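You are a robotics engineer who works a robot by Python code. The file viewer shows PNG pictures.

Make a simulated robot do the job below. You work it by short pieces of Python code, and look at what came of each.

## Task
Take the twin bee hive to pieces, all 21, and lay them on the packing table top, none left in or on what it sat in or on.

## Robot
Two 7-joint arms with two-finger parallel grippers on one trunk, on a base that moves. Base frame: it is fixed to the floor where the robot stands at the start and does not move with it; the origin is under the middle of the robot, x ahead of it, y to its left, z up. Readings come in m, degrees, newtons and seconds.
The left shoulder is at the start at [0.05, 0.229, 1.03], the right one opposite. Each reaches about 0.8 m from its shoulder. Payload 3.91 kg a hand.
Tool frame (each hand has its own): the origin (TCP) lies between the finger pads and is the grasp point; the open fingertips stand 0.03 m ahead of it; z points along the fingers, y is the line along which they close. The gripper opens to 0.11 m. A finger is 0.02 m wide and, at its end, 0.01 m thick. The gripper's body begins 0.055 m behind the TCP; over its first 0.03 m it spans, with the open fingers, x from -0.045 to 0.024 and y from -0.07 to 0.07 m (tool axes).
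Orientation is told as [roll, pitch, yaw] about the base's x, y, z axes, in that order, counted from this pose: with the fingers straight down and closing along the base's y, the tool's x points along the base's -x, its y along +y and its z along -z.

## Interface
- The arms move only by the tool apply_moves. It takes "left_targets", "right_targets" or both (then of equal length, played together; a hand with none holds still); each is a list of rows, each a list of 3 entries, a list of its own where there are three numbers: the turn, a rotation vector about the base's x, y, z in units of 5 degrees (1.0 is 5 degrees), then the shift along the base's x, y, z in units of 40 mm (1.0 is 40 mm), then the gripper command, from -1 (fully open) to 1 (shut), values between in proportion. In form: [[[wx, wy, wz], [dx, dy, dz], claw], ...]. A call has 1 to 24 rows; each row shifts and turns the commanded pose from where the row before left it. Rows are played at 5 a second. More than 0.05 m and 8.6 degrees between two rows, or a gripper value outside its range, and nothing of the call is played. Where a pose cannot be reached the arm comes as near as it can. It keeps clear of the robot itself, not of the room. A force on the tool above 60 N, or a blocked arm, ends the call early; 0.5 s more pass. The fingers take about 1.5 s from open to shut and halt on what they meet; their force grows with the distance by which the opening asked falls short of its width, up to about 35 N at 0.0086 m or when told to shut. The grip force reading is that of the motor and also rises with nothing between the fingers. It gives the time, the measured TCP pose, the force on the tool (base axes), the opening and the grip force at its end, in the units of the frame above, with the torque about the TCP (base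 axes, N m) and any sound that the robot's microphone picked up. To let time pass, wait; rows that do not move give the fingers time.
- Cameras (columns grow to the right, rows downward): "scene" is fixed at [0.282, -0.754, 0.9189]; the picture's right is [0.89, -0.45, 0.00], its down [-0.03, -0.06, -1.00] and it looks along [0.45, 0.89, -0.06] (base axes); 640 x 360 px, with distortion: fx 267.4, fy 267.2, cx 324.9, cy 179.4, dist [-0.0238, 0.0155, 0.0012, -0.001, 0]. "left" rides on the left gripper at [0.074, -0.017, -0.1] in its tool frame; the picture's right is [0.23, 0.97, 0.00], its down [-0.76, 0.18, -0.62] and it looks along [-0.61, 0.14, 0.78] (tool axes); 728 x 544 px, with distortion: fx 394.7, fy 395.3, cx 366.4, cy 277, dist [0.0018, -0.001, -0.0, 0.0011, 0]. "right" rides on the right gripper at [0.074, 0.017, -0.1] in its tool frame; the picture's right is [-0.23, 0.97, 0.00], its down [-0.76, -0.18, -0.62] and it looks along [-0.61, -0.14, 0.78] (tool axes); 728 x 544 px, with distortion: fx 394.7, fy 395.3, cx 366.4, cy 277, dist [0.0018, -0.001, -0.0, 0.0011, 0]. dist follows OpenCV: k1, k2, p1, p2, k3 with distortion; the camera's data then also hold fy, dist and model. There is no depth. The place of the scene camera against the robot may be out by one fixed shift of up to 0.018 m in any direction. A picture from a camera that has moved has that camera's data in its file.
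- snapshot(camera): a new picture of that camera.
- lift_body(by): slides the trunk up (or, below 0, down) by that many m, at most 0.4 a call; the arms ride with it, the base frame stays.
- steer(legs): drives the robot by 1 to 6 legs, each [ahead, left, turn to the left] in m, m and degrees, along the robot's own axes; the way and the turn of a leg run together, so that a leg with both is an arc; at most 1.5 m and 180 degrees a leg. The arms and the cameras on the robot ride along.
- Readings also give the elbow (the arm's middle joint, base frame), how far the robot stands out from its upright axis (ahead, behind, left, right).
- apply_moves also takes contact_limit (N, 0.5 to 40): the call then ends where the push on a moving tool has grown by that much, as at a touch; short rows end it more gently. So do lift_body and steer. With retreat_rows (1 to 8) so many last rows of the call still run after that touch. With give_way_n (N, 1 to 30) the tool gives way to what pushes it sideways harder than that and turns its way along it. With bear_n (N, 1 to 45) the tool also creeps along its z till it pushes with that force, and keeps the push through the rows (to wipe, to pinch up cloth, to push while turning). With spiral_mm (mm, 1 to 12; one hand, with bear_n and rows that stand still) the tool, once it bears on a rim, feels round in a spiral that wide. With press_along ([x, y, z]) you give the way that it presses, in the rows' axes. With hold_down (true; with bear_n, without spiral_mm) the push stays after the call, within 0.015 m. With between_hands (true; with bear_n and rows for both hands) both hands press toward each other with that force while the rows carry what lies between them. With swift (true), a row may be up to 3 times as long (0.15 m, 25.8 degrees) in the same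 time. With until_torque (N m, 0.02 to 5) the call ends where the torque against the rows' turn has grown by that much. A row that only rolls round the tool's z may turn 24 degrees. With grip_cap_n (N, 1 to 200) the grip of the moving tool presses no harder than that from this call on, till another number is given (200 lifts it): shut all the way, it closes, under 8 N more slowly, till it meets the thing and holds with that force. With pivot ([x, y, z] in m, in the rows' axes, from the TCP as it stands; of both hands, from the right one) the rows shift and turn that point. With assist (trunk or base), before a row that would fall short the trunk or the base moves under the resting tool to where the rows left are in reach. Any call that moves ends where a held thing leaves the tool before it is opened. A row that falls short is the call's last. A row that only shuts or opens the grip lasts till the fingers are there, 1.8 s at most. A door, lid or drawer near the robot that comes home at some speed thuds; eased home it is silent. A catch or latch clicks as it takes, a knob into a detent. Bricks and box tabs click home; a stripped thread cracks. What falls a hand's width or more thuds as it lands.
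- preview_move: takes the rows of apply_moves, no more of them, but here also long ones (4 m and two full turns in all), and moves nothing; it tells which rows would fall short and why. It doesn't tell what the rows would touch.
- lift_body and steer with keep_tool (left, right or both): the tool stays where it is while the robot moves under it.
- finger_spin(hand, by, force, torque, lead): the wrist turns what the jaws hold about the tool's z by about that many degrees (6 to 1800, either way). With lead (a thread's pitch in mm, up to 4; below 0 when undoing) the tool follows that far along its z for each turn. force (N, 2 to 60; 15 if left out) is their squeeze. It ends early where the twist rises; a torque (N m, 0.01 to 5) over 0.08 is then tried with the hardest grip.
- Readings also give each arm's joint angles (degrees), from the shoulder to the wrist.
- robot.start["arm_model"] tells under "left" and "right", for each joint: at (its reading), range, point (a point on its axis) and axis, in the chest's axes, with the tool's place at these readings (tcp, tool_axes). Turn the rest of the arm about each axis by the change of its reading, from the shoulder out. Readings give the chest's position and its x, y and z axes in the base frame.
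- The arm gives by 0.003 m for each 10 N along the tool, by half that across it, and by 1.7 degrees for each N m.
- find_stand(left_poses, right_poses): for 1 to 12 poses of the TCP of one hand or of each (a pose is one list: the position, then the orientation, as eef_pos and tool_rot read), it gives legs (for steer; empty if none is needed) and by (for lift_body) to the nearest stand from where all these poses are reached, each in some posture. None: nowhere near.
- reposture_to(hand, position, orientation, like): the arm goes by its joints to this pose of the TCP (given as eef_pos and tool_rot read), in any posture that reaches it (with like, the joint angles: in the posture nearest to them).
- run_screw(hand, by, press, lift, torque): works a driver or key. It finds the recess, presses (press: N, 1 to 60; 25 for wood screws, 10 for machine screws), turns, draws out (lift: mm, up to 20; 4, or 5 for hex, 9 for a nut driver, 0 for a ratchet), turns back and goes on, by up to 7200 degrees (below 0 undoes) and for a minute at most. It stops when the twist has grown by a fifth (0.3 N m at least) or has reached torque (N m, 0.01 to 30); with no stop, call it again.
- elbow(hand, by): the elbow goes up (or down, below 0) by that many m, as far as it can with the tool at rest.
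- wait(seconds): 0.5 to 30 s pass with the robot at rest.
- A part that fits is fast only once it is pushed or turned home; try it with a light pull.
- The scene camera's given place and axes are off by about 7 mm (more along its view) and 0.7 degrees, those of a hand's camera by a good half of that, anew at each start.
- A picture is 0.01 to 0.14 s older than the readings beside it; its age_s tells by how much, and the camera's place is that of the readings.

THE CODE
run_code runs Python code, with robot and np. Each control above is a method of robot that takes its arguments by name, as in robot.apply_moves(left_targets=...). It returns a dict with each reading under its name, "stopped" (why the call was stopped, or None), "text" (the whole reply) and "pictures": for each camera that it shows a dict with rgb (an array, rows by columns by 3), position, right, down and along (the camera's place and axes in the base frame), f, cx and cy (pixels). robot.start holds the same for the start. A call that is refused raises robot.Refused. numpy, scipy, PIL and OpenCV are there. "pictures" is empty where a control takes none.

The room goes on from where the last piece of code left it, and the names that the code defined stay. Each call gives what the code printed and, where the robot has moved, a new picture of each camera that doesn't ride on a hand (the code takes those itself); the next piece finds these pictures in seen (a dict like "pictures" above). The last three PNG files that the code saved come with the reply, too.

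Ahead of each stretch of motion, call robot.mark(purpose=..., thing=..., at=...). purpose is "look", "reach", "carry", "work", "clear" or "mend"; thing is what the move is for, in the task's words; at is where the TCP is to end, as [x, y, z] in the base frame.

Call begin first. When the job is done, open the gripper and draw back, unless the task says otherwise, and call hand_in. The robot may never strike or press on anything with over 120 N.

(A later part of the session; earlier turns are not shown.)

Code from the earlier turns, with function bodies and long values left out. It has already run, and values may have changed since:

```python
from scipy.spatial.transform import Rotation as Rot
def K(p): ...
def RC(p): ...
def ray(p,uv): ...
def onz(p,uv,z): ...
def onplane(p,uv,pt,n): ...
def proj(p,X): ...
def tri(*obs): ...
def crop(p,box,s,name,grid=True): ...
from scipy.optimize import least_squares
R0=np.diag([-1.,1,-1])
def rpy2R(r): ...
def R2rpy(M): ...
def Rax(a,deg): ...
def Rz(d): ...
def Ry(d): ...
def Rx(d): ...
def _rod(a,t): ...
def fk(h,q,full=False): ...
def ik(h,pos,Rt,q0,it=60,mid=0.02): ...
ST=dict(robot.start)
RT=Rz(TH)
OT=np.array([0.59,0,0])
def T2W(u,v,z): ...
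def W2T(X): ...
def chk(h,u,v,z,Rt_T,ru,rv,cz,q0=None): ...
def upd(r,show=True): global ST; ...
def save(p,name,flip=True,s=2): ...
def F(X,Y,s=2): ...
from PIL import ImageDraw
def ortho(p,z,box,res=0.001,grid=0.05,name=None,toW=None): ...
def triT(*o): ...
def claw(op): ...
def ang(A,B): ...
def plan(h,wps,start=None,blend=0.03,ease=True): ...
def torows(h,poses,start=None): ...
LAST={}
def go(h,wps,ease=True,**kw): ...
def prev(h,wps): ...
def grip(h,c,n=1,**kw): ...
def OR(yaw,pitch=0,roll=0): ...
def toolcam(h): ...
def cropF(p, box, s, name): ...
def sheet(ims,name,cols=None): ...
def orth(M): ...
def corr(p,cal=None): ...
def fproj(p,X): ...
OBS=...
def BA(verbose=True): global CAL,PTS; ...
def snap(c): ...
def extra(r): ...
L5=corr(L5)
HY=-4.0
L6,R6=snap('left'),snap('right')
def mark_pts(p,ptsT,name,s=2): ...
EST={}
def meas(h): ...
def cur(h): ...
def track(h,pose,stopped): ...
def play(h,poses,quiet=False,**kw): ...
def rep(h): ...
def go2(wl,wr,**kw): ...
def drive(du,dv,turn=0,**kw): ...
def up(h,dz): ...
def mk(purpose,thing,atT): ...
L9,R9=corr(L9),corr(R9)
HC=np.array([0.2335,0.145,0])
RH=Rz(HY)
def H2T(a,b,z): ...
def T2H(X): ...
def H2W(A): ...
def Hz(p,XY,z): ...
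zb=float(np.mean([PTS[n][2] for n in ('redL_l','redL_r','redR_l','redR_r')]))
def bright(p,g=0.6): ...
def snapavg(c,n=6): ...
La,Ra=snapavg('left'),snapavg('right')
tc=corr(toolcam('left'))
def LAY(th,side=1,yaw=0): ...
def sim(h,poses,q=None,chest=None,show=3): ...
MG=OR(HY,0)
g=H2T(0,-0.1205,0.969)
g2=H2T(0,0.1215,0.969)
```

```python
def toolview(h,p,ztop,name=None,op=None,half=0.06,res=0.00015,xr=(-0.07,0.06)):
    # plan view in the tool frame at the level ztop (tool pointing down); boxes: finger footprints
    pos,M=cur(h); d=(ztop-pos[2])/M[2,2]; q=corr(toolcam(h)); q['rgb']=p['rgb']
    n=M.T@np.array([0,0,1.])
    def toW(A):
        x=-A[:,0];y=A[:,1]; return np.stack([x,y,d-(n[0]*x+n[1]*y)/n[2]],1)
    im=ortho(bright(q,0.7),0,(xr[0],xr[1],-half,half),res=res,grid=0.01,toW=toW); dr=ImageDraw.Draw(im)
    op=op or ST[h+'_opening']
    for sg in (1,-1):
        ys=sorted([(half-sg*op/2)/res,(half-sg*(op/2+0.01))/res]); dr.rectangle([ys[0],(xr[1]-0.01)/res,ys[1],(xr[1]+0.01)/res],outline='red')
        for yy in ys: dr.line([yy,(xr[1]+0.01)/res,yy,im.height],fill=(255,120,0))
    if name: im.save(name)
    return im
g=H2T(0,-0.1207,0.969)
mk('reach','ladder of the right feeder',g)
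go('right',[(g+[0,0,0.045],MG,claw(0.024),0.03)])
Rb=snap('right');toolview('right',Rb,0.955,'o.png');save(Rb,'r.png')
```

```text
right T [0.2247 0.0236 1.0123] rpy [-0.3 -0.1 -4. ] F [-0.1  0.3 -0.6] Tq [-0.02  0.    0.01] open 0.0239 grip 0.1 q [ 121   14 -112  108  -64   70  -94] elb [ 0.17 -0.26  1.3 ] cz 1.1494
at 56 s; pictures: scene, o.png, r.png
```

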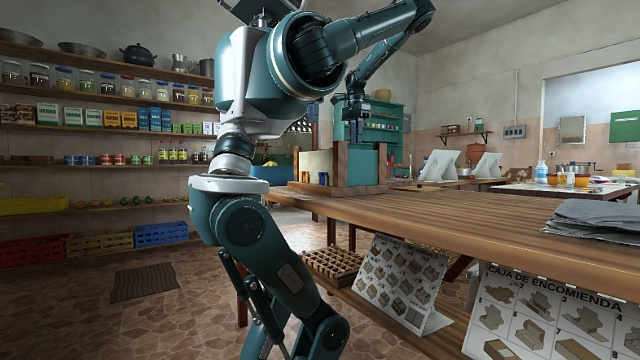

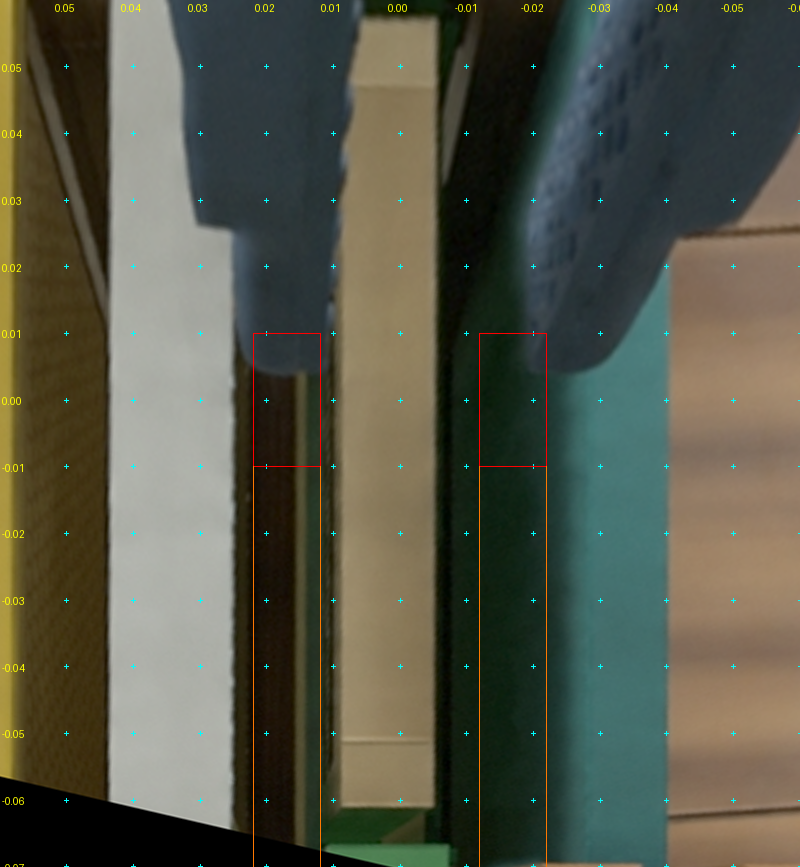

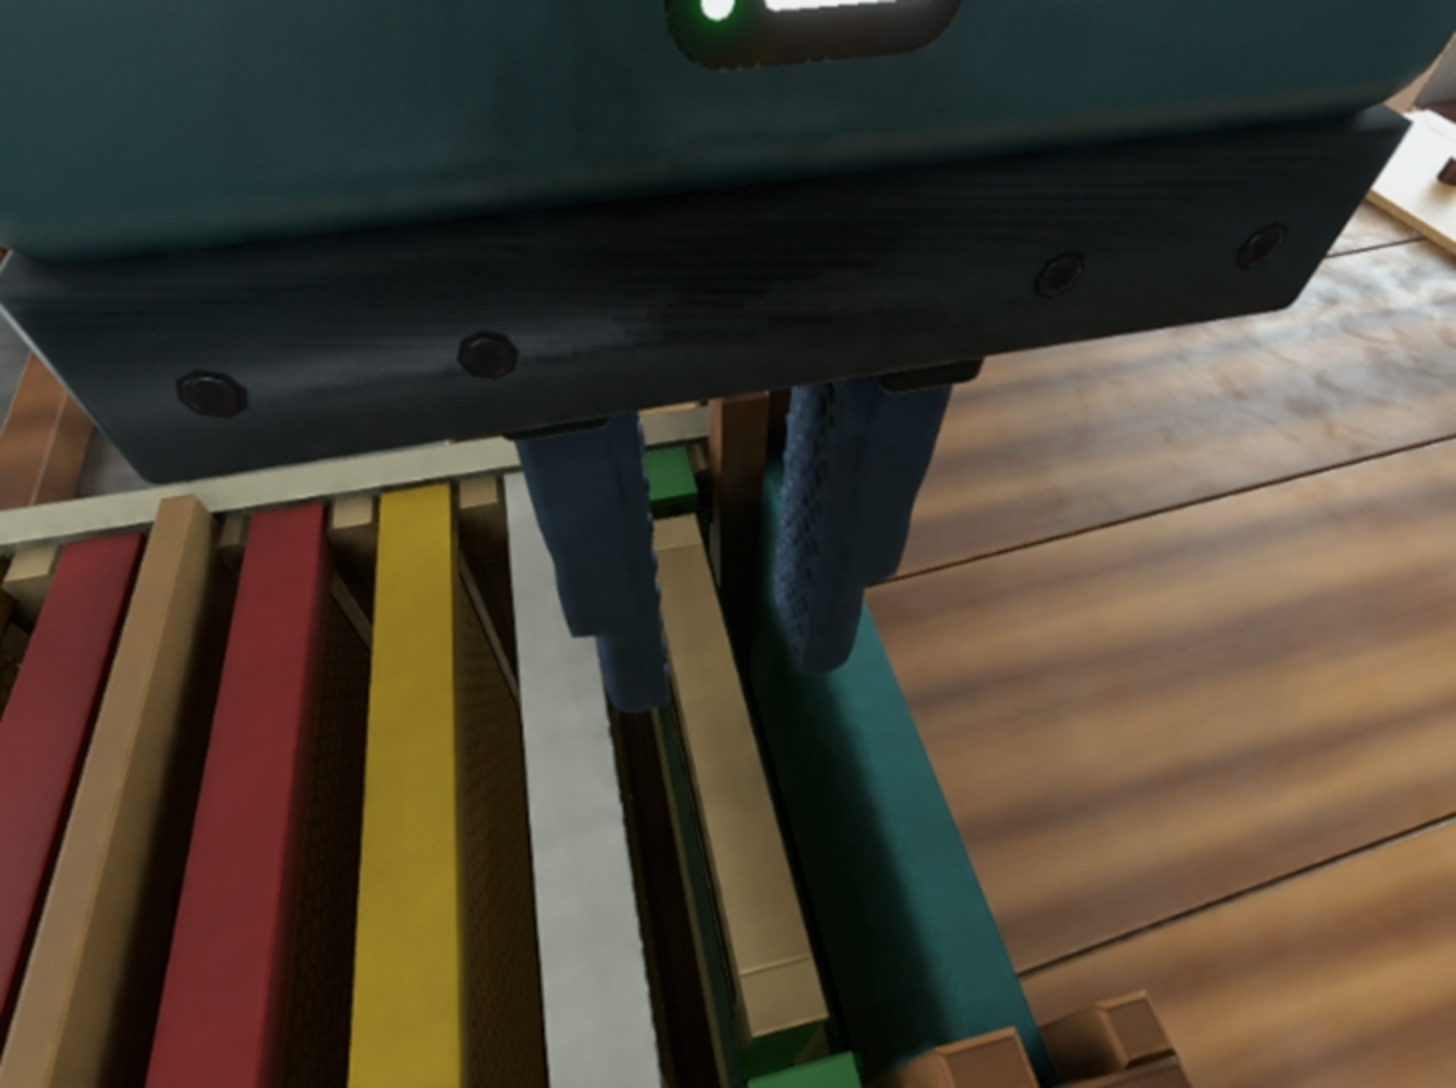

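```python
p=cur('right')[0]+RH@[-0.001,0.0013,0]; p[2]=0.969
go('right',[(p+[0,0,0.025],MG,None,0.012),(p,MG,None,0.008)],ease=False,contact_limit=5)
if not LAST['r']['stopped']:
    grip('right',1)
    mk('carry','ladder of the right feeder',(0.555,-0.16,0.858))
    go('right',[(up('right',0.02),None,1,0.008),(up('right',0.10),None,1,0.02),(up('right',0.15),None,1,0.03)])
Lb=snap('left');Rb=snap('right');save(Lb,'l.png');save(Rb,'r.png');Sb=snap('scene');crop(Sb,(280,60,440,210),7,'s.png')
```

```text
right T [0.2237 0.0249 0.9698] rpy [-0.3 -0.1 -4. ] F [ 0.8 -0.6 -0.5] Tq [ 0.02 -0.03  0.03] open 0.0239 grip 0.0 q [ 116   13 -115  109  -70   66  -91] elb [ 0.18 -0.24  1.28] cz 1.1494
right T [0.2237 0.0252 0.9696] rpy [ 0.1 -0.2 -4. ] F [-0.2  0.3 -0.1] Tq [-0.01  0.    0.  ] open 0.0128 grip 35.2 q [ 116   13 -115  109  -70   66  -91] elb [ 0.18 -0.25  1.28] cz 1.1494
right T [0.2238 0.0271 1.1203] rpy [ 0.1 -0.2 -4.1] F [ 0.9 -0.1  0.1] Tq [-0.01  0.   -0.01] open 0.0128 grip 34.7 q [ 128   16 -103  101  -54   83  -98] elb [ 0.14 -0.26  1.33] cz 1.1504
at 61 s; pictures: scene, l.png, r.png, s.png
```

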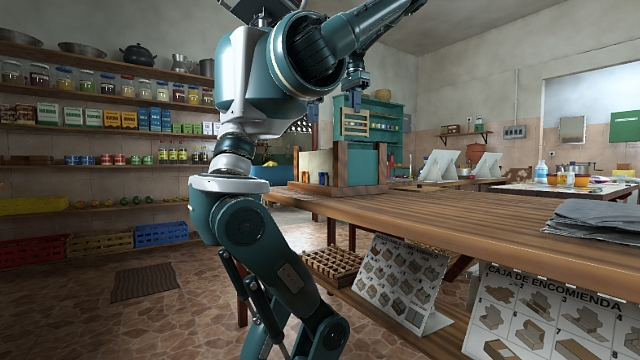

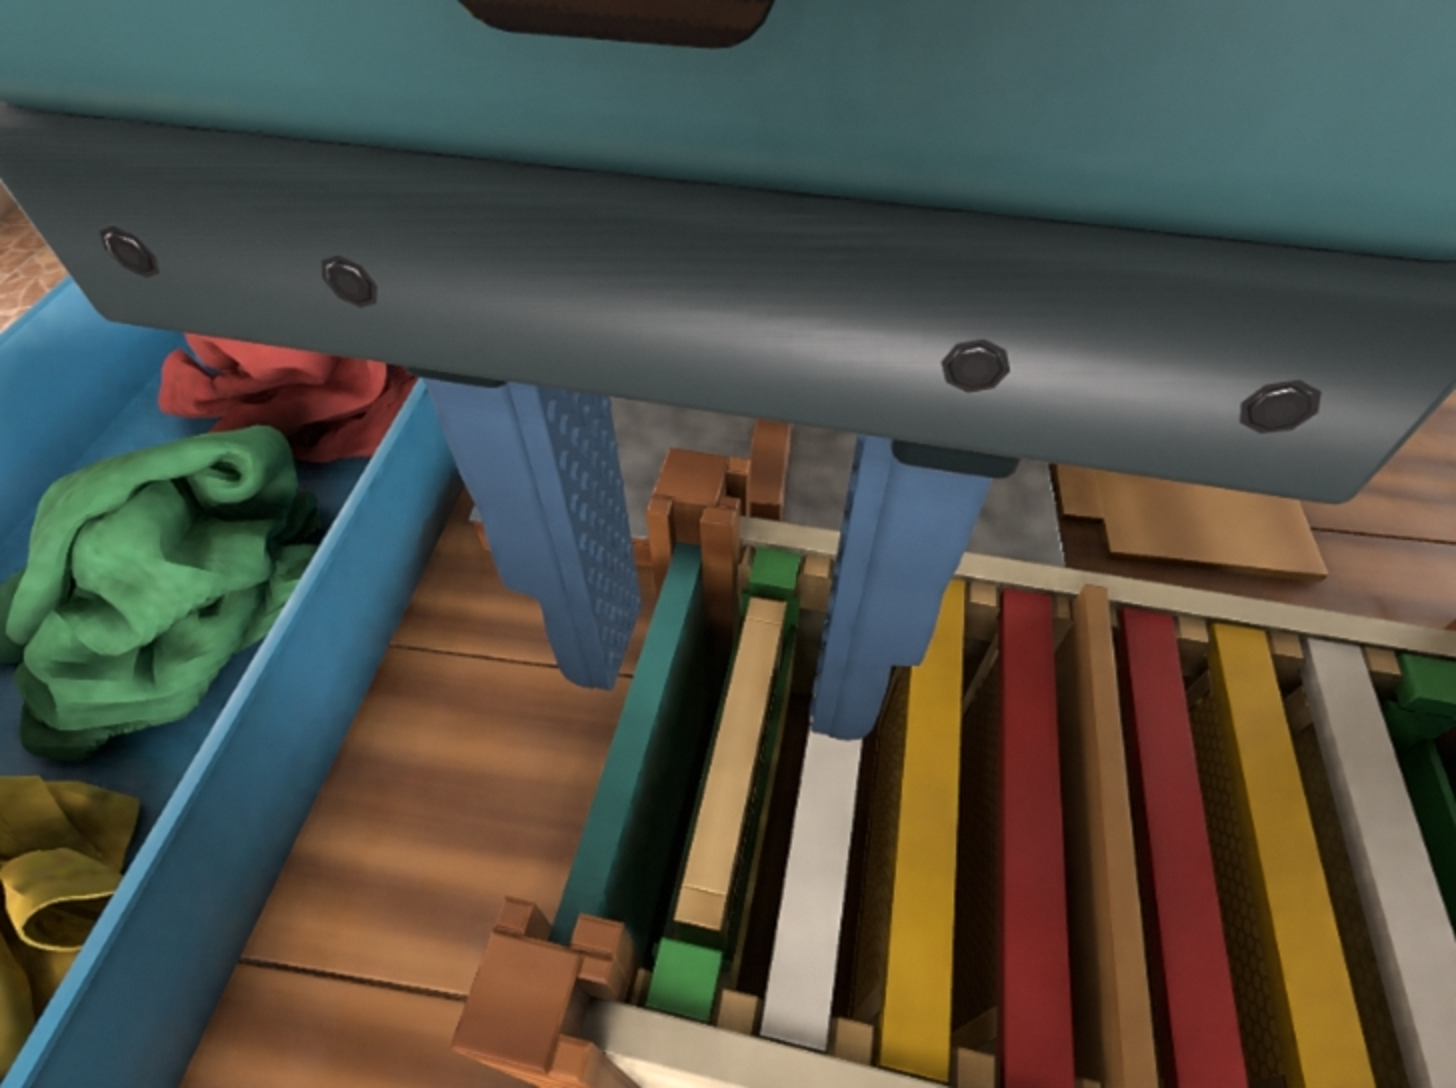

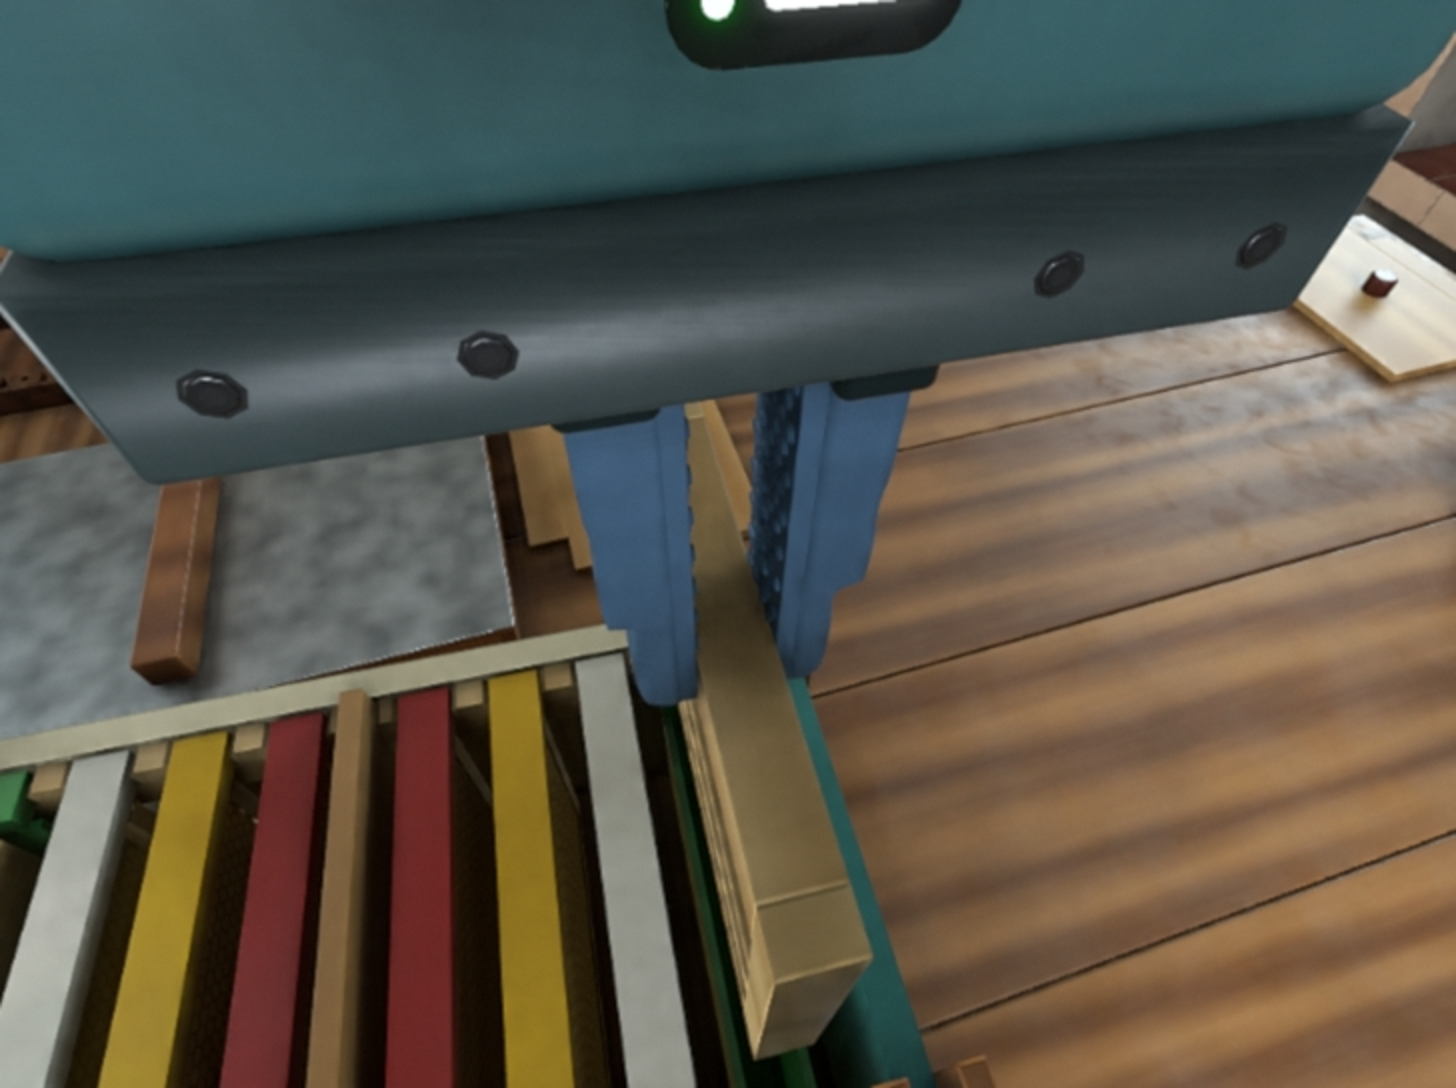

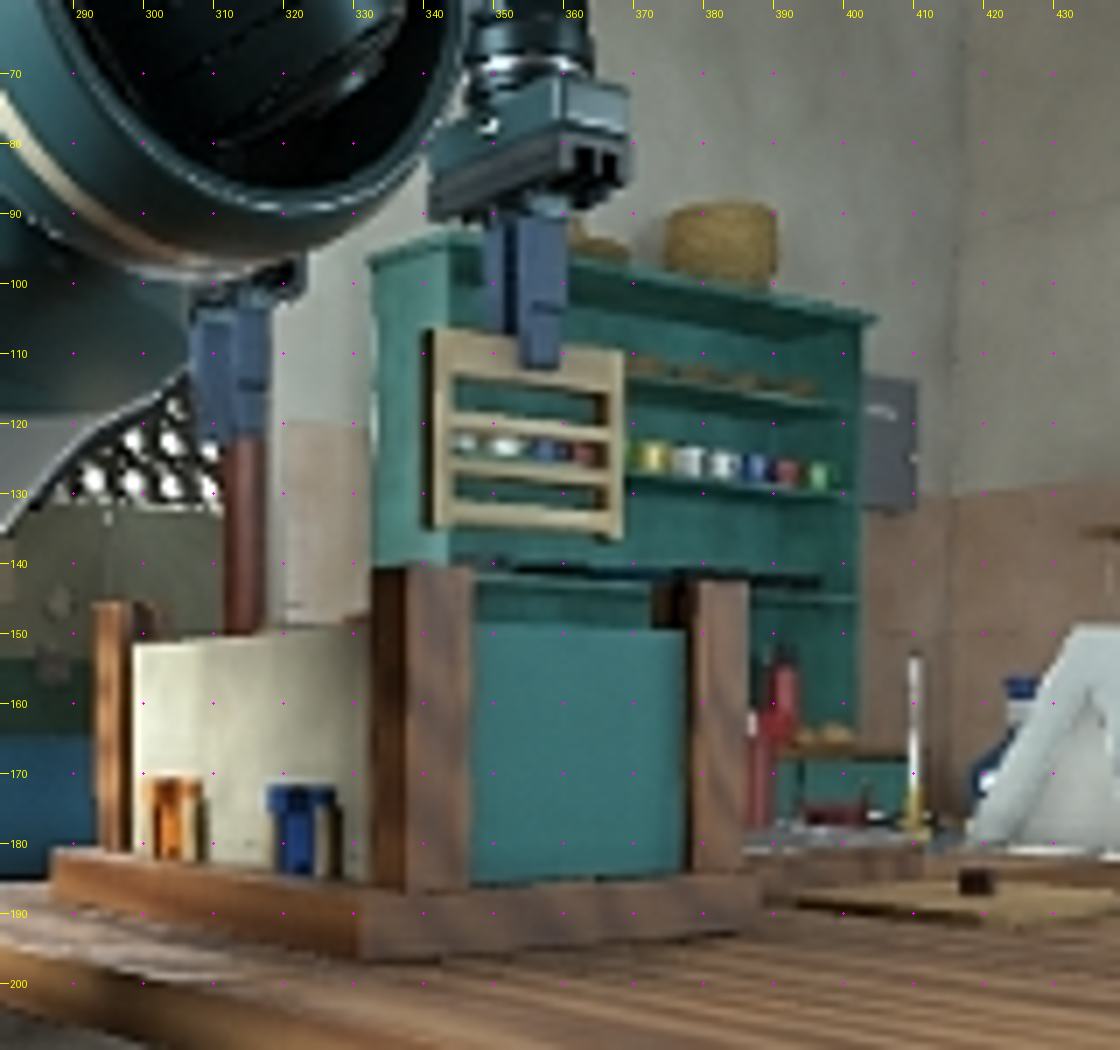

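```python
def Sb_on(p,uv,b): return T2H(W2T(onplane(p,uv,T2W(*H2T(0,b,0)),RT@RH[:,1]))).round(4)
for uv in [(341.5,106.6),(341.5,135.6),(368.4,109.7),(368.4,136.6)]: print(Sb_on(Sb,uv,-0.127))
print('post top/bottom, base bottom',[Sb_on(Sb,uv,-0.17) for uv in [(338,140.5),(338,186.7),(386.3,142.6),(386.3,184.2)]],[Sb_on(Sb,uv,-0.175) for uv in [(331.5,187),(331.5,196.7),(388,184),(388,192.5)]])
ch=W2T(ST['chest position']); Mc=RT.T@np.array(ST['chest axes']).T
def ikT(h,p,M,q):
    ch=W2T(ST['chest position']); Mc=RT.T@np.array(ST['chest axes']).T
    return ik(h,Mc.T@(np.array(p)-ch),Mc.T@M,q)
def jpath(h,q0,q1,D,n=10):
    ch=W2T(ST['chest position']); Mc=RT.T@np.array(ST['chest axes']).T
    for s in np.linspace(0,1,n+1):
        q=np.array(q0)+(np.array(q1)-q0)*s; p,M=fk(h,q); p=Mc@p+ch; M=Mc@M
        print(q.round(0),'tcp',p.round(3),'corners',(p+M@[0.06,0,D]).round(2),(p+M@[-0.06,0,D]).round(2))
q0=np.array(ST['right_joint angles'])
q1=ikT('right',(0.50,-0.17,0.96),LAY(30,-1),[85,35,-90,85,40,-35,45]);print(q1)
jpath('right',q0,q1[0],0.11)
```

```text
[-0.0556 -0.127   1.1094]
[-0.0553 -0.127   1.0104]
[ 0.0662 -0.127   1.1117]
[ 0.0673 -0.127   1.0133]
post top/bottom, base bottom [array([-0.1002, -0.17  ,  0.9887]), array([-0.0996, -0.17  ,  0.8387]), array([ 0.1162, -0.17  ,  0.9906]), array([ 0.1191, -0.17  ,  0.8372])] [array([-0.1285, -0.175 ,  0.8395]), array([-0.1284, -0.175 ,  0.8084]), array([ 0.1228, -0.175 ,  0.8382]), array([ 0.1235, -0.175 ,  0.8065])]
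(array([ 79.12530558,  42.93336457, -92.21069926,  94.9693828 ,
        22.22956812, -53.03246516, -12.25976804]), np.float64(1.2412670766236366e-16), np.float64(1.5355378666039036e-14))
[ 128.   16. -103.  101.  -54.   83.  -98.] tcp [0.225 0.027 1.121] corners [0.17 0.03 1.01] [0.29 0.02 1.01]
[ 123.   19. -102.  100.  -46.   69.  -90.] tcp [0.22  0.069 1.116] corners [0.15 0.12 1.03] [0.26 0.09 1.  ]
[ 119.   21. -101.  100.  -39.   56.  -81.] tcp [0.227 0.105 1.128] corners [0.16 0.19 1.07] [0.25 0.15 1.01]
[ 114.   24. -100.   99.  -31.   42.  -72.] tcp [0.25  0.128 1.148] corners [0.2  0.24 1.13] [0.26 0.19 1.04]
[109.  27. -99.  99. -24.  29. -64.] tcp [0.291 0.135 1.167] corners [0.28 0.26 1.18] [0.3  0.22 1.07]
[104.  29. -98.  98. -16.  15. -55.] tcp [0.344 0.122 1.176] corners [0.37 0.24 1.22] [0.35 0.22 1.1 ]
[ 99.  32. -96.  97.  -8.   1. -47.] tcp [0.402 0.089 1.168] corners [0.47 0.18 1.22] [0.42 0.2  1.11]
[ 94.  35. -95.  97.  -1. -12. -38.] tcp [0.456 0.038 1.14 ] corners [0.56 0.09 1.18] [0.49 0.15 1.09]
[ 89.  38. -94.  96.   7. -26. -29.] tcp [ 0.495 -0.025  1.092] corners [ 0.62 -0.01  1.1 ] [0.56 0.08 1.05]
[ 84.  40. -93.  96.  15. -39. -21.] tcp [ 0.511 -0.097  1.029] corners [ 0.63 -0.12  1.01] [ 0.59 -0.01  0.99]
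[ 79.  43. -92.  95.  22. -53. -12.] tcp [ 0.5  -0.17  0.96] corners [ 0.6  -0.23  0.9 ] [ 0.6  -0.11  0.9 ]
at 61 s; pictures: none, as the robot has not moved
```

```python
pa=(0.33,-0.2,1.10); Ma=OR(-4,15)
qa=sim('right',plan('right',[(pa,Ma)]),show=100)
q1=ikT('right',(0.53,-0.165,0.93),LAY(26,-1),[85,35,-90,85,30,-45,0]);print(q1)
jpath('right',qa,q1[0],0.113)
q2=sim('right',plan('right',[((0.56,-0.165,0.86),LAY(24,-1)),((0.52,-0.165,0.93),LAY(30,-1)),((0.36,-0.13,1.05),Rot.from_matrix([MG,LAY(23,-1)]).mean([0.7,0.3]).as_matrix()),(H2T(0,-0.088,1.03),MG)],start=(np.array((0.53,-0.165,0.93)),LAY(26,-1),1)),q=q1[0])
```

```text
0 [0.23  0.014 1.119] [ 128.   18. -103.  102.  -55.   83.  -99.] dq 2.0 0.0 elb [ 0.14 -0.27  1.33]
7 [ 0.33 -0.2   1.1 ] [ 126.   50. -111.  106.  -79.   83. -124.] dq 2.0 0.0 elb [ 0.08 -0.42  1.27]
(array([ 69.53129099,  37.77523873, -84.49092658,  85.37543864,
        12.0279545 , -48.17094167, -12.69053414]), np.float64(1.6883057536160649e-16), np.float64(2.2069168249827256e-14))
[ 126.   50. -111.  106.  -79.   83. -124.] tcp [ 0.33 -0.2   1.1 ] corners [ 0.3  -0.2   0.98] [ 0.42 -0.21  1.01]
[ 120.   49. -108.  104.  -70.   70. -113.] tcp [ 0.338 -0.139  1.086] corners [ 0.31 -0.09  0.97] [ 0.42 -0.13  0.99]
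[ 115.   47. -106.  102.  -61.   56. -102.] tcp [ 0.348 -0.085  1.086] corners [0.32 0.   1.  ] [ 0.42 -0.05  0.99]
[ 109.   46. -103.  100.  -52.   43.  -91.] tcp [ 0.364 -0.043  1.097] corners [0.35 0.07 1.05] [0.43 0.01 1.  ]
[ 103.   45. -100.   98.  -43.   30.  -79.] tcp [ 0.389 -0.017  1.111] corners [0.4  0.11 1.11] [0.45 0.05 1.02]
[ 98.  44. -98.  96. -33.  17. -68.] tcp [ 0.423 -0.01   1.122] corners [0.46 0.11 1.15] [0.48 0.07 1.04]
[ 92.  43. -95.  94. -24.   4. -57.] tcp [ 0.462 -0.02   1.119] corners [0.54 0.07 1.17] [0.52 0.07 1.05]
[ 86.  41. -92.  92. -15.  -9. -46.] tcp [ 0.5   -0.046  1.099] corners [0.61 0.01 1.15] [0.56 0.05 1.04]
[ 81.  40. -90.  89.  -6. -22. -35.] tcp [ 0.528 -0.083  1.059] corners [ 0.65 -0.07  1.08] [0.6  0.01 1.01]
[ 75.  39. -87.  87.   3. -35. -24.] tcp [ 0.54  -0.124  1.001] corners [ 0.66 -0.15  0.99] [ 0.63 -0.04  0.96]
[ 70.  38. -84.  85.  12. -48. -13.] tcp [ 0.53  -0.165  0.93 ] corners [ 0.63 -0.22  0.88] [ 0.63 -0.1   0.88]
0 [ 0.536 -0.165  0.917] [ 68.  37. -84.  83.  10. -46. -12.] dq 3.0 0.0 elb [ 0.15 -0.36  1.06]
3 [ 0.533 -0.165  0.907] [ 68.  36. -85.  82.  13. -47. -13.] dq 8.0 0.0 elb [ 0.15 -0.36  1.05]
6 [ 0.485 -0.157  0.956] [ 72.  38. -80.  95.  27. -70.  -8.] dq 8.0 0.0 elb [ 0.15 -0.37  1.08]
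9 [ 0.441 -0.148  0.989] [ 75.  34. -73.  98.  39. -91.   6.] dq 7.0 0.0 elb [ 0.16 -0.35  1.09]
12 [ 0.397 -0.138  1.022] [  77.   31.  -66.   99.   52. -107.   23.] dq 6.0 0.0 elb [ 0.17 -0.34  1.1 ]
15 [ 0.349 -0.114  1.048] [  85.   30.  -69.   99.   72. -113.   48.] dq 9.0 0.0 elb [ 0.18 -0.34  1.13]
18 [ 0.279 -0.016  1.038] [  86.   19.  -71.  102.   84. -112.   76.] dq 9.0 0.0 elb [ 0.2  -0.28  1.13]
21 [0.227 0.057 1.03 ] [  86.   10.  -73.  102.   90. -107.   95.] dq 3.0 0.0 elb [ 0.21 -0.23  1.13]
at 61 s; pictures: none, as the robot has not moved
```

```python
def mix(A,B,s): return Rot.from_rotvec(Rot.from_matrix(B@A.T).as_rotvec()*s).as_matrix()@A
pa=(0.47,-0.2,1.06); Ma=mix(MG,LAY(26,-1),0.5)
wps=[((0.29,-0.08,1.125),mix(MG,Ma,0.3),1),(pa,Ma,1)]
prev('right',wps)
qa=sim('right',plan('right',wps),show=100)
q1=ikT('right',(0.545,-0.165,0.92),LAY(25,-1),[85,35,-95,80,25,-45,0]);print(q1)
jpath('right',qa,q1[0],0.113)
```

```text
every row is in reach
0 [0.232 0.014 1.12 ] [ 128.   18. -103.  101.  -56.   84. -101.] dq 2.0 0.0 elb [ 0.14 -0.27  1.33]
9 [ 0.47 -0.2   1.06] [ 116.   33. -117.   86. -102.   71. -165.] dq 3.0 0.0 elb [ 0.15 -0.35  1.26]
(array([ 69.25616181,  35.42191058, -85.33342963,  80.21860237,
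         9.91332577, -44.98382056, -11.08415045]), np.float64(3.3422138886441676e-16), np.float64(2.3813079210469095e-14))
[ 116.   33. -117.   86. -102.   71. -165.] tcp [ 0.47 -0.2   1.06] corners [ 0.49 -0.27  0.95] [ 0.57 -0.19  0.98]
[ 111.   33. -113.   85.  -91.   60. -150.] tcp [ 0.464 -0.139  1.027] corners [ 0.47 -0.15  0.9 ] [ 0.57 -0.11  0.95]
[ 106.   34. -110.   85.  -80.   48. -134.] tcp [ 0.458 -0.082  1.015] corners [ 0.45 -0.04  0.89] [ 0.56 -0.04  0.95]
[ 102.   34. -107.   84.  -69.   36. -119.] tcp [ 0.457 -0.037  1.019] corners [0.45 0.05 0.93] [0.56 0.01 0.95]
[  97.   34. -104.   84.  -57.   25. -104.] tcp [ 0.466 -0.008  1.033] corners [0.47 0.11 0.99] [0.56 0.04 0.96]
[  92.   34. -101.   83.  -46.   13.  -88.] tcp [4.830e-01 1.000e-03 1.048e+00] corners [0.51 0.12 1.05] [0.57 0.05 0.97]
[ 88.  35. -98.  82. -35.   1. -73.] tcp [ 0.508 -0.01   1.056] corners [0.57 0.09 1.09] [0.59 0.05 0.98]
[ 83.  35. -95.  82. -24. -10. -57.] tcp [ 0.533 -0.038  1.048] corners [0.63 0.02 1.09] [0.61 0.04 0.98]
[ 79.  35. -92.  81. -13. -22. -42.] tcp [ 0.552 -0.078  1.021] corners [ 0.68 -0.06  1.05] [0.63 0.   0.96]
[ 74.  35. -88.  81.  -1. -33. -26.] tcp [ 0.558 -0.122  0.977] corners [ 0.68 -0.15  0.97] [ 0.65 -0.05  0.93]
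[ 69.  35. -85.  80.  10. -45. -11.] tcp [ 0.545 -0.165  0.92 ] corners [ 0.65 -0.22  0.87] [ 0.65 -0.1   0.87]
at 61 s; pictures: scene
```

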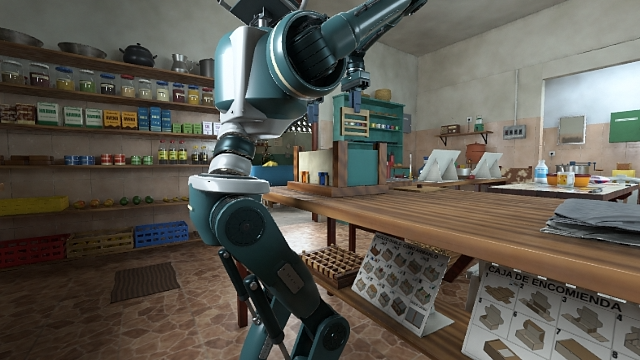

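```python
pa=(0.46,-0.215,1.075); Ma=mix(MG,LAY(26,-1),0.42)
go('right',[((0.29,-0.08,1.125),mix(MG,Ma,0.3),1),(pa,Ma,1)])
Mt=LAY(24,-1); pt=(0.555,-0.16,0.91)
q1=ikT('right',pt,Mt,[85,35,-100,80,25,-45,0])[0]; print(q1)
jpath('right',np.array(ST['right_joint angles']),q1,0.113,n=6)
r=robot.reposture_to(hand='right',position=list(map(float,T2W(*pt))),orientation=list(map(float,R2rpy(RT@Mt))),like=list(map(float,q1)));upd(r);extra(r);EST.pop('right',None);rep('right')
Rb=snap('right');save(Rb,'r.png');Sb=snap('scene');crop(Sb,(340,80,540,230),6,'s.png')
```

```text
right T [ 0.4594 -0.2146  1.0759] rpy [-26.2 -13.8  34.7] F [-0.4 -0.5  0.1] Tq [ 0.   -0.04 -0.01] open 0.0128 grip 34.7 q [ 119   33 -118   83  -93   74 -164] elb [ 0.14 -0.35  1.27] cz 1.1485
[ 69.00119019  32.92374955 -86.17950593  76.19892085   7.4814356
 -43.12508345  -8.91059763]
[ 119.   33. -118.   83.  -93.   74. -164.] tcp [ 0.46  -0.216  1.075] corners [ 0.46 -0.28  0.96] [ 0.56 -0.21  0.99]
[ 111.   33. -113.   82.  -77.   55. -139.] tcp [ 0.462 -0.114  1.032] corners [ 0.45 -0.09  0.91] [ 0.56 -0.08  0.96]
[ 102.   33. -108.   81.  -60.   35. -113.] tcp [ 0.469 -0.037  1.033] corners [0.46 0.07 0.96] [0.56 0.   0.96]
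[  94.   33. -102.   79.  -43.   16.  -87.] tcp [ 0.496 -0.007  1.05 ] corners [0.53 0.12 1.05] [0.58 0.04 0.97]
[ 86.  33. -97.  78. -26.  -4. -61.] tcp [ 0.536 -0.03   1.047] corners [0.63 0.05 1.09] [0.61 0.04 0.97]
[ 77.  33. -92.  77.  -9. -24. -35.] tcp [ 0.566 -0.09   1.   ] corners [ 0.69 -0.09  1.02] [ 0.65 -0.01  0.94]
[ 69.  33. -86.  76.   7. -43.  -9.] tcp [ 0.555 -0.16   0.91 ] corners [ 0.66 -0.22  0.86] [ 0.66 -0.1   0.86]
Traceback (most recent call last):
  File "code35", line 7, in <module>
    r=robot.reposture_to(hand='right',position=list(map(float,T2W(*pt))),orientation=list(map(float,R2rpy(RT@Mt))),like=list(map(float,q1)));upd(r);extra(r);EST.pop('right',None);rep('right')
Refused: it found no way there; nothing moved
at 64 s; pictures: scene
```

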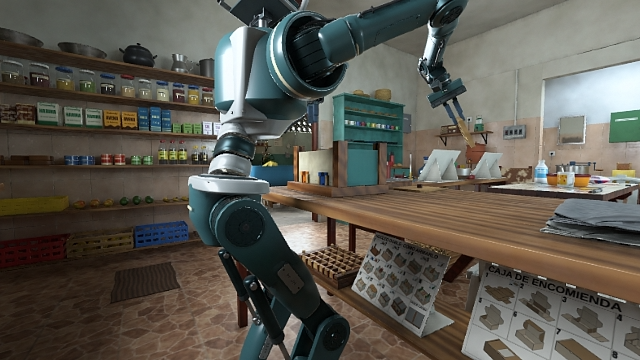

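```python
def dev(h,q0,q1):
    a,b=fk(h,q0)[0],fk(h,q1)[0]; m=0;zl=9
    for s in np.linspace(0,1,21):
        p=fk(h,np.array(q0)+(np.array(q1)-q0)*s)[0]; t=np.clip((p-a)@(b-a)/((b-a)@(b-a)),0,1); m=max(m,np.linalg.norm(p-a-t*(b-a))); zl=min(zl,p[2]-min(a[2],b[2]))
    return round(m,3),round(zl,3)
for pb,th in [((0.55,-0.165,1.0),42),((0.57,-0.16,0.98),35),((0.58,-0.16,0.96),30)]:
    wps=[(pb,LAY(th,-1),1)]; prev('right',wps)
    qa=sim('right',plan('right',wps),show=100)
    for like in ([85,35,-100,80,25,-45,0],[100,25,-125,72,15,-40,20]):
        q1=ikT('right',(0.568,-0.16,0.90),Mt,like)[0]; print('   ',q1.round(0),dev('right',qa,q1))
```

```text
right hand would fall short: row 1 (row 1: joint 7 at its end (1 is at the shoulder); short by 0.094 m and 42.0 degrees; another posture of the arm reaches the last pose; with assist the robot looks for a place from which the rows are in reach)
0 [ 0.464 -0.212  1.072] [ 118.   33. -118.   83.  -95.   73. -166.] dq 2.0 0.0 elb [ 0.14 -0.35  1.27]
2 [ 0.487 -0.2    1.053] [ 125.   27. -136.   85.  -94.   55. -170.] dq 14.0 0.0049 elb [ 0.14 -0.32  1.3 ]
3 [ 0.499 -0.193  1.043] [ 128.   21. -145.   86.  -94.   44. -170.] dq 11.0 0.0061 elb [ 0.15 -0.3   1.31]
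4 [ 0.511 -0.187  1.033] [ 125.   21. -145.   86. -102.   41. -170.] dq 8.0 0.0082 elb [ 0.15 -0.3   1.31]
5 [ 0.523 -0.18   1.023] [ 123.   21. -145.   86. -110.   37. -170.] dq 8.0 0.0099 elb [ 0.16 -0.3   1.29]
6 [ 0.535 -0.173  1.013] [ 120.   21. -145.   84. -118.   34. -170.] dq 8.0 0.0113 elb [ 0.16 -0.3   1.28]
7 [ 0.546 -0.167  1.004] [ 118.   21. -145.   83. -126.   30. -170.] dq 8.0 0.0121 elb [ 0.17 -0.3   1.27]
8 [ 0.55  -0.165  1.   ] [ 117.   21. -145.   82. -129.   29. -170.] dq 3.0 0.0123 elb [ 0.17 -0.3   1.27]
    [ 68.  30. -86.  71.   7. -40.  -9.] (np.float64(0.172), np.float64(0.0))
    [ 73.  30. -94.  71.   8. -40.  -3.] (np.float64(0.159), np.float64(-0.0))
every row is in reach
0 [ 0.464 -0.213  1.071] [ 118.   33. -118.   83.  -95.   73. -166.] dq 2.0 0.0 elb [ 0.14 -0.35  1.27]
7 [ 0.554 -0.168  0.993] [ 116.   18. -145.   78. -122.   31. -170.] dq 8.0 0.002 elb [ 0.18 -0.28  1.26]
9 [ 0.57 -0.16  0.98] [ 112.   18. -145.   74. -131.   26. -170.] dq 3.0 0.0018 elb [ 0.19 -0.28  1.25]
    [ 68.  30. -86.  71.   7. -40.  -9.] (np.float64(0.165), np.float64(0.0))
    [ 73.  30. -94.  71.   8. -40.  -3.] (np.float64(0.152), np.float64(0.0))
every row is in reach
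0 [ 0.465 -0.213  1.071] [ 118.   33. -118.   83.  -95.   73. -165.] dq 2.0 0.0 elb [ 0.14 -0.35  1.27]
9 [ 0.58 -0.16  0.96] [ 104.   21. -136.   71. -144.   30. -168.] dq 3.0 0.0 elb [ 0.19 -0.3   1.2 ]
    [ 68.  30. -86.  71.   7. -40.  -9.] (np.float64(0.153), np.float64(0.0))
    [ 73.  30. -94.  71.   8. -40.  -3.] (np.float64(0.142), np.float64(-0.0))
at 64 s; pictures: scene
```

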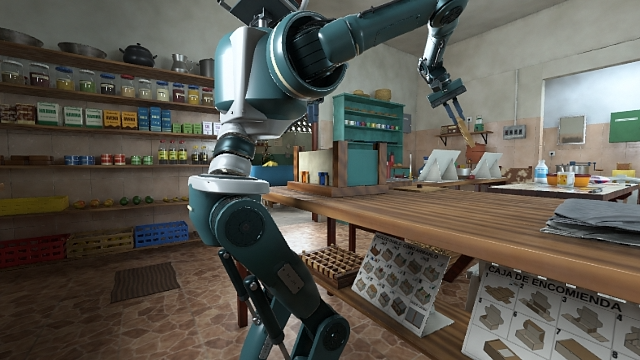

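```python
def ikfix(h,p,M,q,q3):
    ch=W2T(ST['chest position']); Mc=RT.T@np.array(ST['chest axes']).T
    pt_,Mt_=Mc.T@(np.array(p)-ch),Mc.T@M
    def f(x):
        a,B=fk(h,x); return np.r_[a-pt_,0.25*Rot.from_matrix(B@Mt_.T).as_rotvec(),(x[2]-q3)*1e-3]
    s=least_squares(f,q); return s.x,s.cost
q0=np.array(ST['right_joint angles'])
for pt in [(0.568,-0.16,0.90),(0.57,-0.13,0.92)]:
    for q3 in (-100,-115,-130,-140):
        q1,c=ikfix('right',pt,Mt,[85,30,q3,72,10,-40,10],q3); print(pt,q1.round(0),round(c,8),dev('right',q0,q1))
```

```text
(0.568, -0.16, 0.9) [  76.   30. -100.   71.    8.  -39.    2.] 0.0 (np.float64(0.169), np.float64(0.0))
(0.568, -0.16, 0.9) [  85.   28. -115.   71.    9.  -38.   14.] 0.0 (np.float64(0.152), np.float64(0.0))
(0.568, -0.16, 0.9) [  92.   23. -130.   71.   10.  -37.   28.] 0.0 (np.float64(0.137), np.float64(0.0))
(0.568, -0.16, 0.9) [  97.   19. -140.   71.   10.  -36.   38.] 0.0 (np.float64(0.129), np.float64(-0.0))
(0.57, -0.13, 0.92) [  79.   27. -100.   71.   12.  -43.    0.] 0.0 (np.float64(0.172), np.float64(-0.0))
(0.57, -0.13, 0.92) [  87.   25. -115.   71.   14.  -41.   12.] 0.0 (np.float64(0.153), np.float64(0.0))
(0.57, -0.13, 0.92) [  95.   20. -130.   71.   16.  -39.   25.] 0.0 (np.float64(0.138), np.float64(0.0))
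(0.57, -0.13, 0.92) [  99.   16. -140.   71.   16.  -37.   35.] 0.0 (np.float64(0.129), np.float64(0.0))
at 64 s; pictures: none, as the robot has not moved
```

```python
pt=(0.566,-0.16,0.90)
q1,c=ikfix('right',pt,Mt,[85,28,-118,71,9,-38,14],-118)
jpath('right',q0,q1,0.113,n=6)
r=robot.reposture_to(hand='right',position=list(map(float,T2W(*pt))),orientation=list(map(float,R2rpy(RT@Mt))),like=list(map(float,q1)));upd(r);extra(r);EST.pop('right',None);rep('right')
Rb=snap('right');save(Rb,'r.png');Sb=snap('scene');crop(Sb,(340,80,540,230),6,'s.png')
```

```text
[ 119.   33. -118.   83.  -93.   74. -164.] tcp [ 0.46  -0.216  1.075] corners [ 0.46 -0.28  0.96] [ 0.56 -0.21  0.99]
[ 114.   32. -118.   81.  -76.   55. -134.] tcp [ 0.464 -0.136  1.027] corners [ 0.45 -0.11  0.9 ] [ 0.56 -0.12  0.95]
[ 108.   31. -118.   79.  -59.   37. -104.] tcp [ 0.475 -0.072  1.01 ] corners [0.48 0.02 0.93] [ 0.57 -0.05  0.92]
[ 103.   30. -118.   77.  -42.   18.  -74.] tcp [ 0.502 -0.04   1.008] corners [0.55 0.08 0.99] [ 0.57 -0.01  0.91]
[  97.   29. -118.   75.  -25.   -1.  -43.] tcp [ 0.539 -0.049  0.998] corners [0.64 0.03 1.01] [0.6  0.01 0.9 ]
[  92.   28. -118.   73.   -8.  -19.  -13.] tcp [ 0.568 -0.094  0.963] corners [ 0.7  -0.09  0.96] [ 0.64 -0.01  0.89]
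[  86.   27. -118.   72.    9.  -38.   17.] tcp [ 0.566 -0.16   0.9  ] corners [ 0.67 -0.22  0.85] [ 0.67 -0.1   0.85]
Traceback (most recent call last):
  File "code38", line 5, in <module>
    r=robot.reposture_to(hand='right',position=list(map(float,T2W(*pt))),orientation=list(map(float,R2rpy(RT@Mt))),like=list(map(float,q1)));upd(r);extra(r);EST.pop('right',None);rep('right')
Refused: it found no way there; nothing moved
at 64 s; pictures: scene
```

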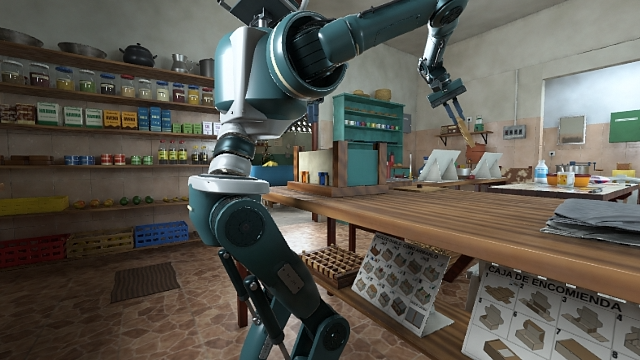

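```python
done=False
for pt,q3 in [((0.566,-0.16,0.95),-118),((0.566,-0.17,1.0),-118),((0.56,-0.2,1.05),-118)]:
    q1,c=ikfix('right',pt,Mt,[85,28,q3,71,9,-38,14],q3); print(pt,q1.round(0),dev('right',q0,q1))
    try:
        r=robot.reposture_to(hand='right',position=list(map(float,T2W(*pt))),orientation=list(map(float,R2rpy(RT@Mt))),like=list(map(float,q1)));upd(r);extra(r);EST.pop('right',None);rep('right');done=True;break
    except robot.Refused as e: print('refused',e)
if done:
    Rb=snap('right');save(Rb,'r.png');Sb=snap('scene');crop(Sb,(340,80,540,230),6,'s.png')
```

```text
(0.566, -0.16, 0.95) [  93.   29. -118.   76.   17.  -39.   11.] (np.float64(0.155), np.float64(-0.0))
refused it found no way there; nothing moved
(0.566, -0.17, 1.0) [  99.   32. -118.   80.   25.  -39.    5.] (np.float64(0.161), np.float64(0.0))
refused it found no way there; nothing moved
(0.56, -0.2, 1.05) [ 105.   37. -118.   83.   33.  -38.   -4.] (np.float64(0.166), np.float64(0.0))
refused it found no way there; nothing moved
at 64 s; pictures: scene
```

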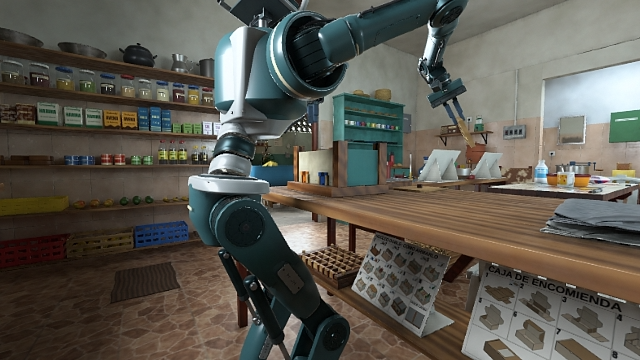

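```python
def fkT(h,q):
    ch=W2T(ST['chest position']); Mc=RT.T@np.array(ST['chest axes']).T
    p,M=fk(h,q); return Mc@p+ch,Mc@M
def prevposes(h,poses):
    r=robot.preview_move(**{h+'_targets':torows(h,poses)}); print(r['text']); return r
q1,c=ikfix('right',(0.566,-0.16,0.90),Mt,[85,28,-118,71,9,-38,14],-118)
poses=[fkT('right',q0+(q1-q0)*s)+(1,) for s in np.linspace(0,1,21)[1:]]
print([round(ang(poses[i][1],poses[i+1][1]),1) for i in range(19)])
tail=[(np.array((0.568,-0.16,0.855)),Mt,1),(np.array((0.36,-0.13,1.05)),mix(MG,Mt,0.3),1),(H2T(0,-0.088,1.03),MG,1)]
prevposes('right',poses+tail)
sim('right',poses)
# a shorter detour: one via pose with the wrist straight
qm=(q0+q1)/2; qm[:4]=q0[:4]+(q1[:4]-q0[:4])*0.75; qm[5]=0; qm[4]=-45; qm[6]=-75
pm,Mm=fkT('right',qm); print(pm,Mm[:,2],ang(Mm,cur('right')[1]),ang(Mm,Mt))
poses2=plan('right',[(pm,Mm,1),((0.566,-0.16,0.90),Mt,1)]); print(len(poses2)); sim('right',poses2,show=2)
prevposes('right',poses2+tail)
```

```text
[np.float64(13.5), np.float64(13.9), np.float64(14.2), np.float64(14.6), np.float64(14.9), np.float64(15.1), np.float64(15.4), np.float64(15.5), np.float64(15.7), np.float64(15.8), np.float64(15.9), np.float64(15.9), np.float64(15.9), np.float64(15.8), np.float64(15.7), np.float64(15.6), np.float64(15.4), np.float64(15.2), np.float64(15.0)]
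every row is in reach
0 [ 0.461 -0.192  1.057] [ 115.   34. -115.   82.  -90.   70. -155.] dq 9.0 0.0 elb [ 0.15 -0.35  1.26]
3 [ 0.466 -0.121  1.021] [ 105.   35. -107.   81.  -82.   58. -126.] dq 10.0 0.0 elb [ 0.16 -0.36  1.21]
6 [ 0.477 -0.067  1.01 ] [  97.   34. -101.   79.  -74.   44.  -95.] dq 11.0 0.0 elb [ 0.17 -0.36  1.18]
9 [ 0.502 -0.04   1.008] [ 92.  34. -99.  77. -69.  27. -58.] dq 13.0 0.0 elb [ 0.17 -0.35  1.15]
12 [ 0.535 -0.046  1.   ] [  96.   30. -115.   75.  -65.    2.  -10.] dq 18.0 0.0 elb [ 0.18 -0.34  1.17]
15 [ 0.564 -0.082  0.972] [ 101.   23. -134.   74.  -28.  -19.   11.] dq 13.0 0.0 elb [ 0.19 -0.31  1.19]
18 [ 0.571 -0.139  0.921] [  94.   24. -130.   72.    3.  -32.   20.] dq 9.0 0.0 elb [ 0.19 -0.31  1.16]
19 [ 0.566 -0.16   0.9  ] [  90.   25. -126.   72.   10.  -37.   24.] dq 7.0 0.0 elb [ 0.19 -0.31  1.14]
[ 0.533598   -0.04773293  0.96872384] [ 0.68764521  0.60543991 -0.40067807] 150.70414520588704 150.66478438234088
41
0 [ 0.461 -0.212  1.073] [ 118.   33. -117.   82.  -92.   74. -163.] dq 1.0 0.0 elb [ 0.14 -0.35  1.27]
2 [ 0.468 -0.196  1.063] [ 114.   32. -113.   76.  -87.   74. -156.] dq 4.0 0.0 elb [ 0.15 -0.35  1.25]
4 [ 0.476 -0.179  1.052] [ 110.   32. -109.   71.  -82.   73. -149.] dq 4.0 0.0 elb [ 0.16 -0.34  1.24]
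6 [ 0.483 -0.162  1.042] [ 106.   32. -105.   68.  -77.   70. -140.] dq 4.0 0.0 elb [ 0.17 -0.34  1.22]
8 [ 0.491 -0.145  1.031] [ 102.   32. -102.   66.  -73.   66. -131.] dq 5.0 0.0 elb [ 0.17 -0.34  1.2 ]
10 [ 0.498 -0.128  1.02 ] [  98.   33.  -99.   66.  -70.   59. -121.] dq 5.0 0.0 elb [ 0.17 -0.35  1.19]
12 [ 0.506 -0.111  1.009] [  95.   34.  -97.   67.  -68.   51. -111.] dq 5.0 0.0 elb [ 0.17 -0.35  1.17]
14 [ 0.513 -0.094  0.998] [  91.   34.  -95.   69.  -67.   42. -100.] dq 6.0 0.0 elb [ 0.17 -0.36  1.15]
16 [ 0.521 -0.077  0.988] [ 88.  35. -96.  72. -68.  31. -87.] dq 7.0 0.0 elb [ 0.17 -0.36  1.14]
18 [ 0.528 -0.06   0.977] [  87.   33. -100.   73.  -72.   17.  -69.] dq 10.0 0.0 elb [ 0.17 -0.35  1.13]
20 [ 0.534 -0.051  0.967] [  95.   29. -120.   75.  -74.   -3.  -41.] dq 14.0 0.0 elb [ 0.18 -0.33  1.16]
22 [ 0.538 -0.062  0.96 ] [  95.   28. -125.   75.  -60.  -12.  -39.] dq 6.0 0.0 elb [ 0.18 -0.33  1.16]
24 [ 0.541 -0.073  0.953] [  92.   30. -123.   76.  -51.  -17.  -37.] dq 5.0 0.0 elb [ 0.18 -0.34  1.15]
26 [ 0.544 -0.085  0.946] [  89.   31. -119.   76.  -43.  -21.  -34.] dq 4.0 0.0 elb [ 0.18 -0.34  1.13]
28 [ 0.548 -0.096  0.939] [  85.   32. -115.   76.  -35.  -26.  -30.] dq 4.0 0.0 elb [ 0.17 -0.34  1.12]
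30 [ 0.551 -0.107  0.932] [  82.   32. -111.   76.  -28.  -29.  -26.] dq 4.0 0.0 elb [ 0.17 -0.34  1.1 ]
32 [ 0.554 -0.119  0.925] [  79.   32. -107.   76.  -21.  -33.  -22.] dq 4.0 0.0 elb [ 0.17 -0.34  1.09]
34 [ 0.557 -0.13   0.918] [  76.   32. -102.   75.  -13.  -35.  -17.] dq 4.0 0.0 elb [ 0.17 -0.34  1.08]
36 [ 0.561 -0.142  0.911] [ 74.  32. -98.  74.  -6. -38. -12.] dq 4.0 0.0 elb [ 0.17 -0.34  1.07]
38 [ 0.564 -0.153  0.904] [ 72.  31. -94.  73.   2. -39.  -8.] dq 4.0 0.0 elb [ 0.16 -0.34  1.06]
40 [ 0.566 -0.16   0.9  ] [ 71.  31. -91.  72.   7. -40.  -5.] dq 1.0 0.0 elb [ 0.16 -0.34  1.06]
Traceback (most recent call last):
  File "code40", line 17, in <module>
    prevposes('right',poses2+tail)
    ~~~~~~~~~^^^^^^^^^^^^^^^^^^^^^
  File "code40", line 6, in prevposes
    r=robot.preview_move(**{h+'_targets':torows(h,poses)}); print(r['text']); return r
Refused: the rows must be a list of 1 to 24 entries
at 64 s; pictures: scene
```

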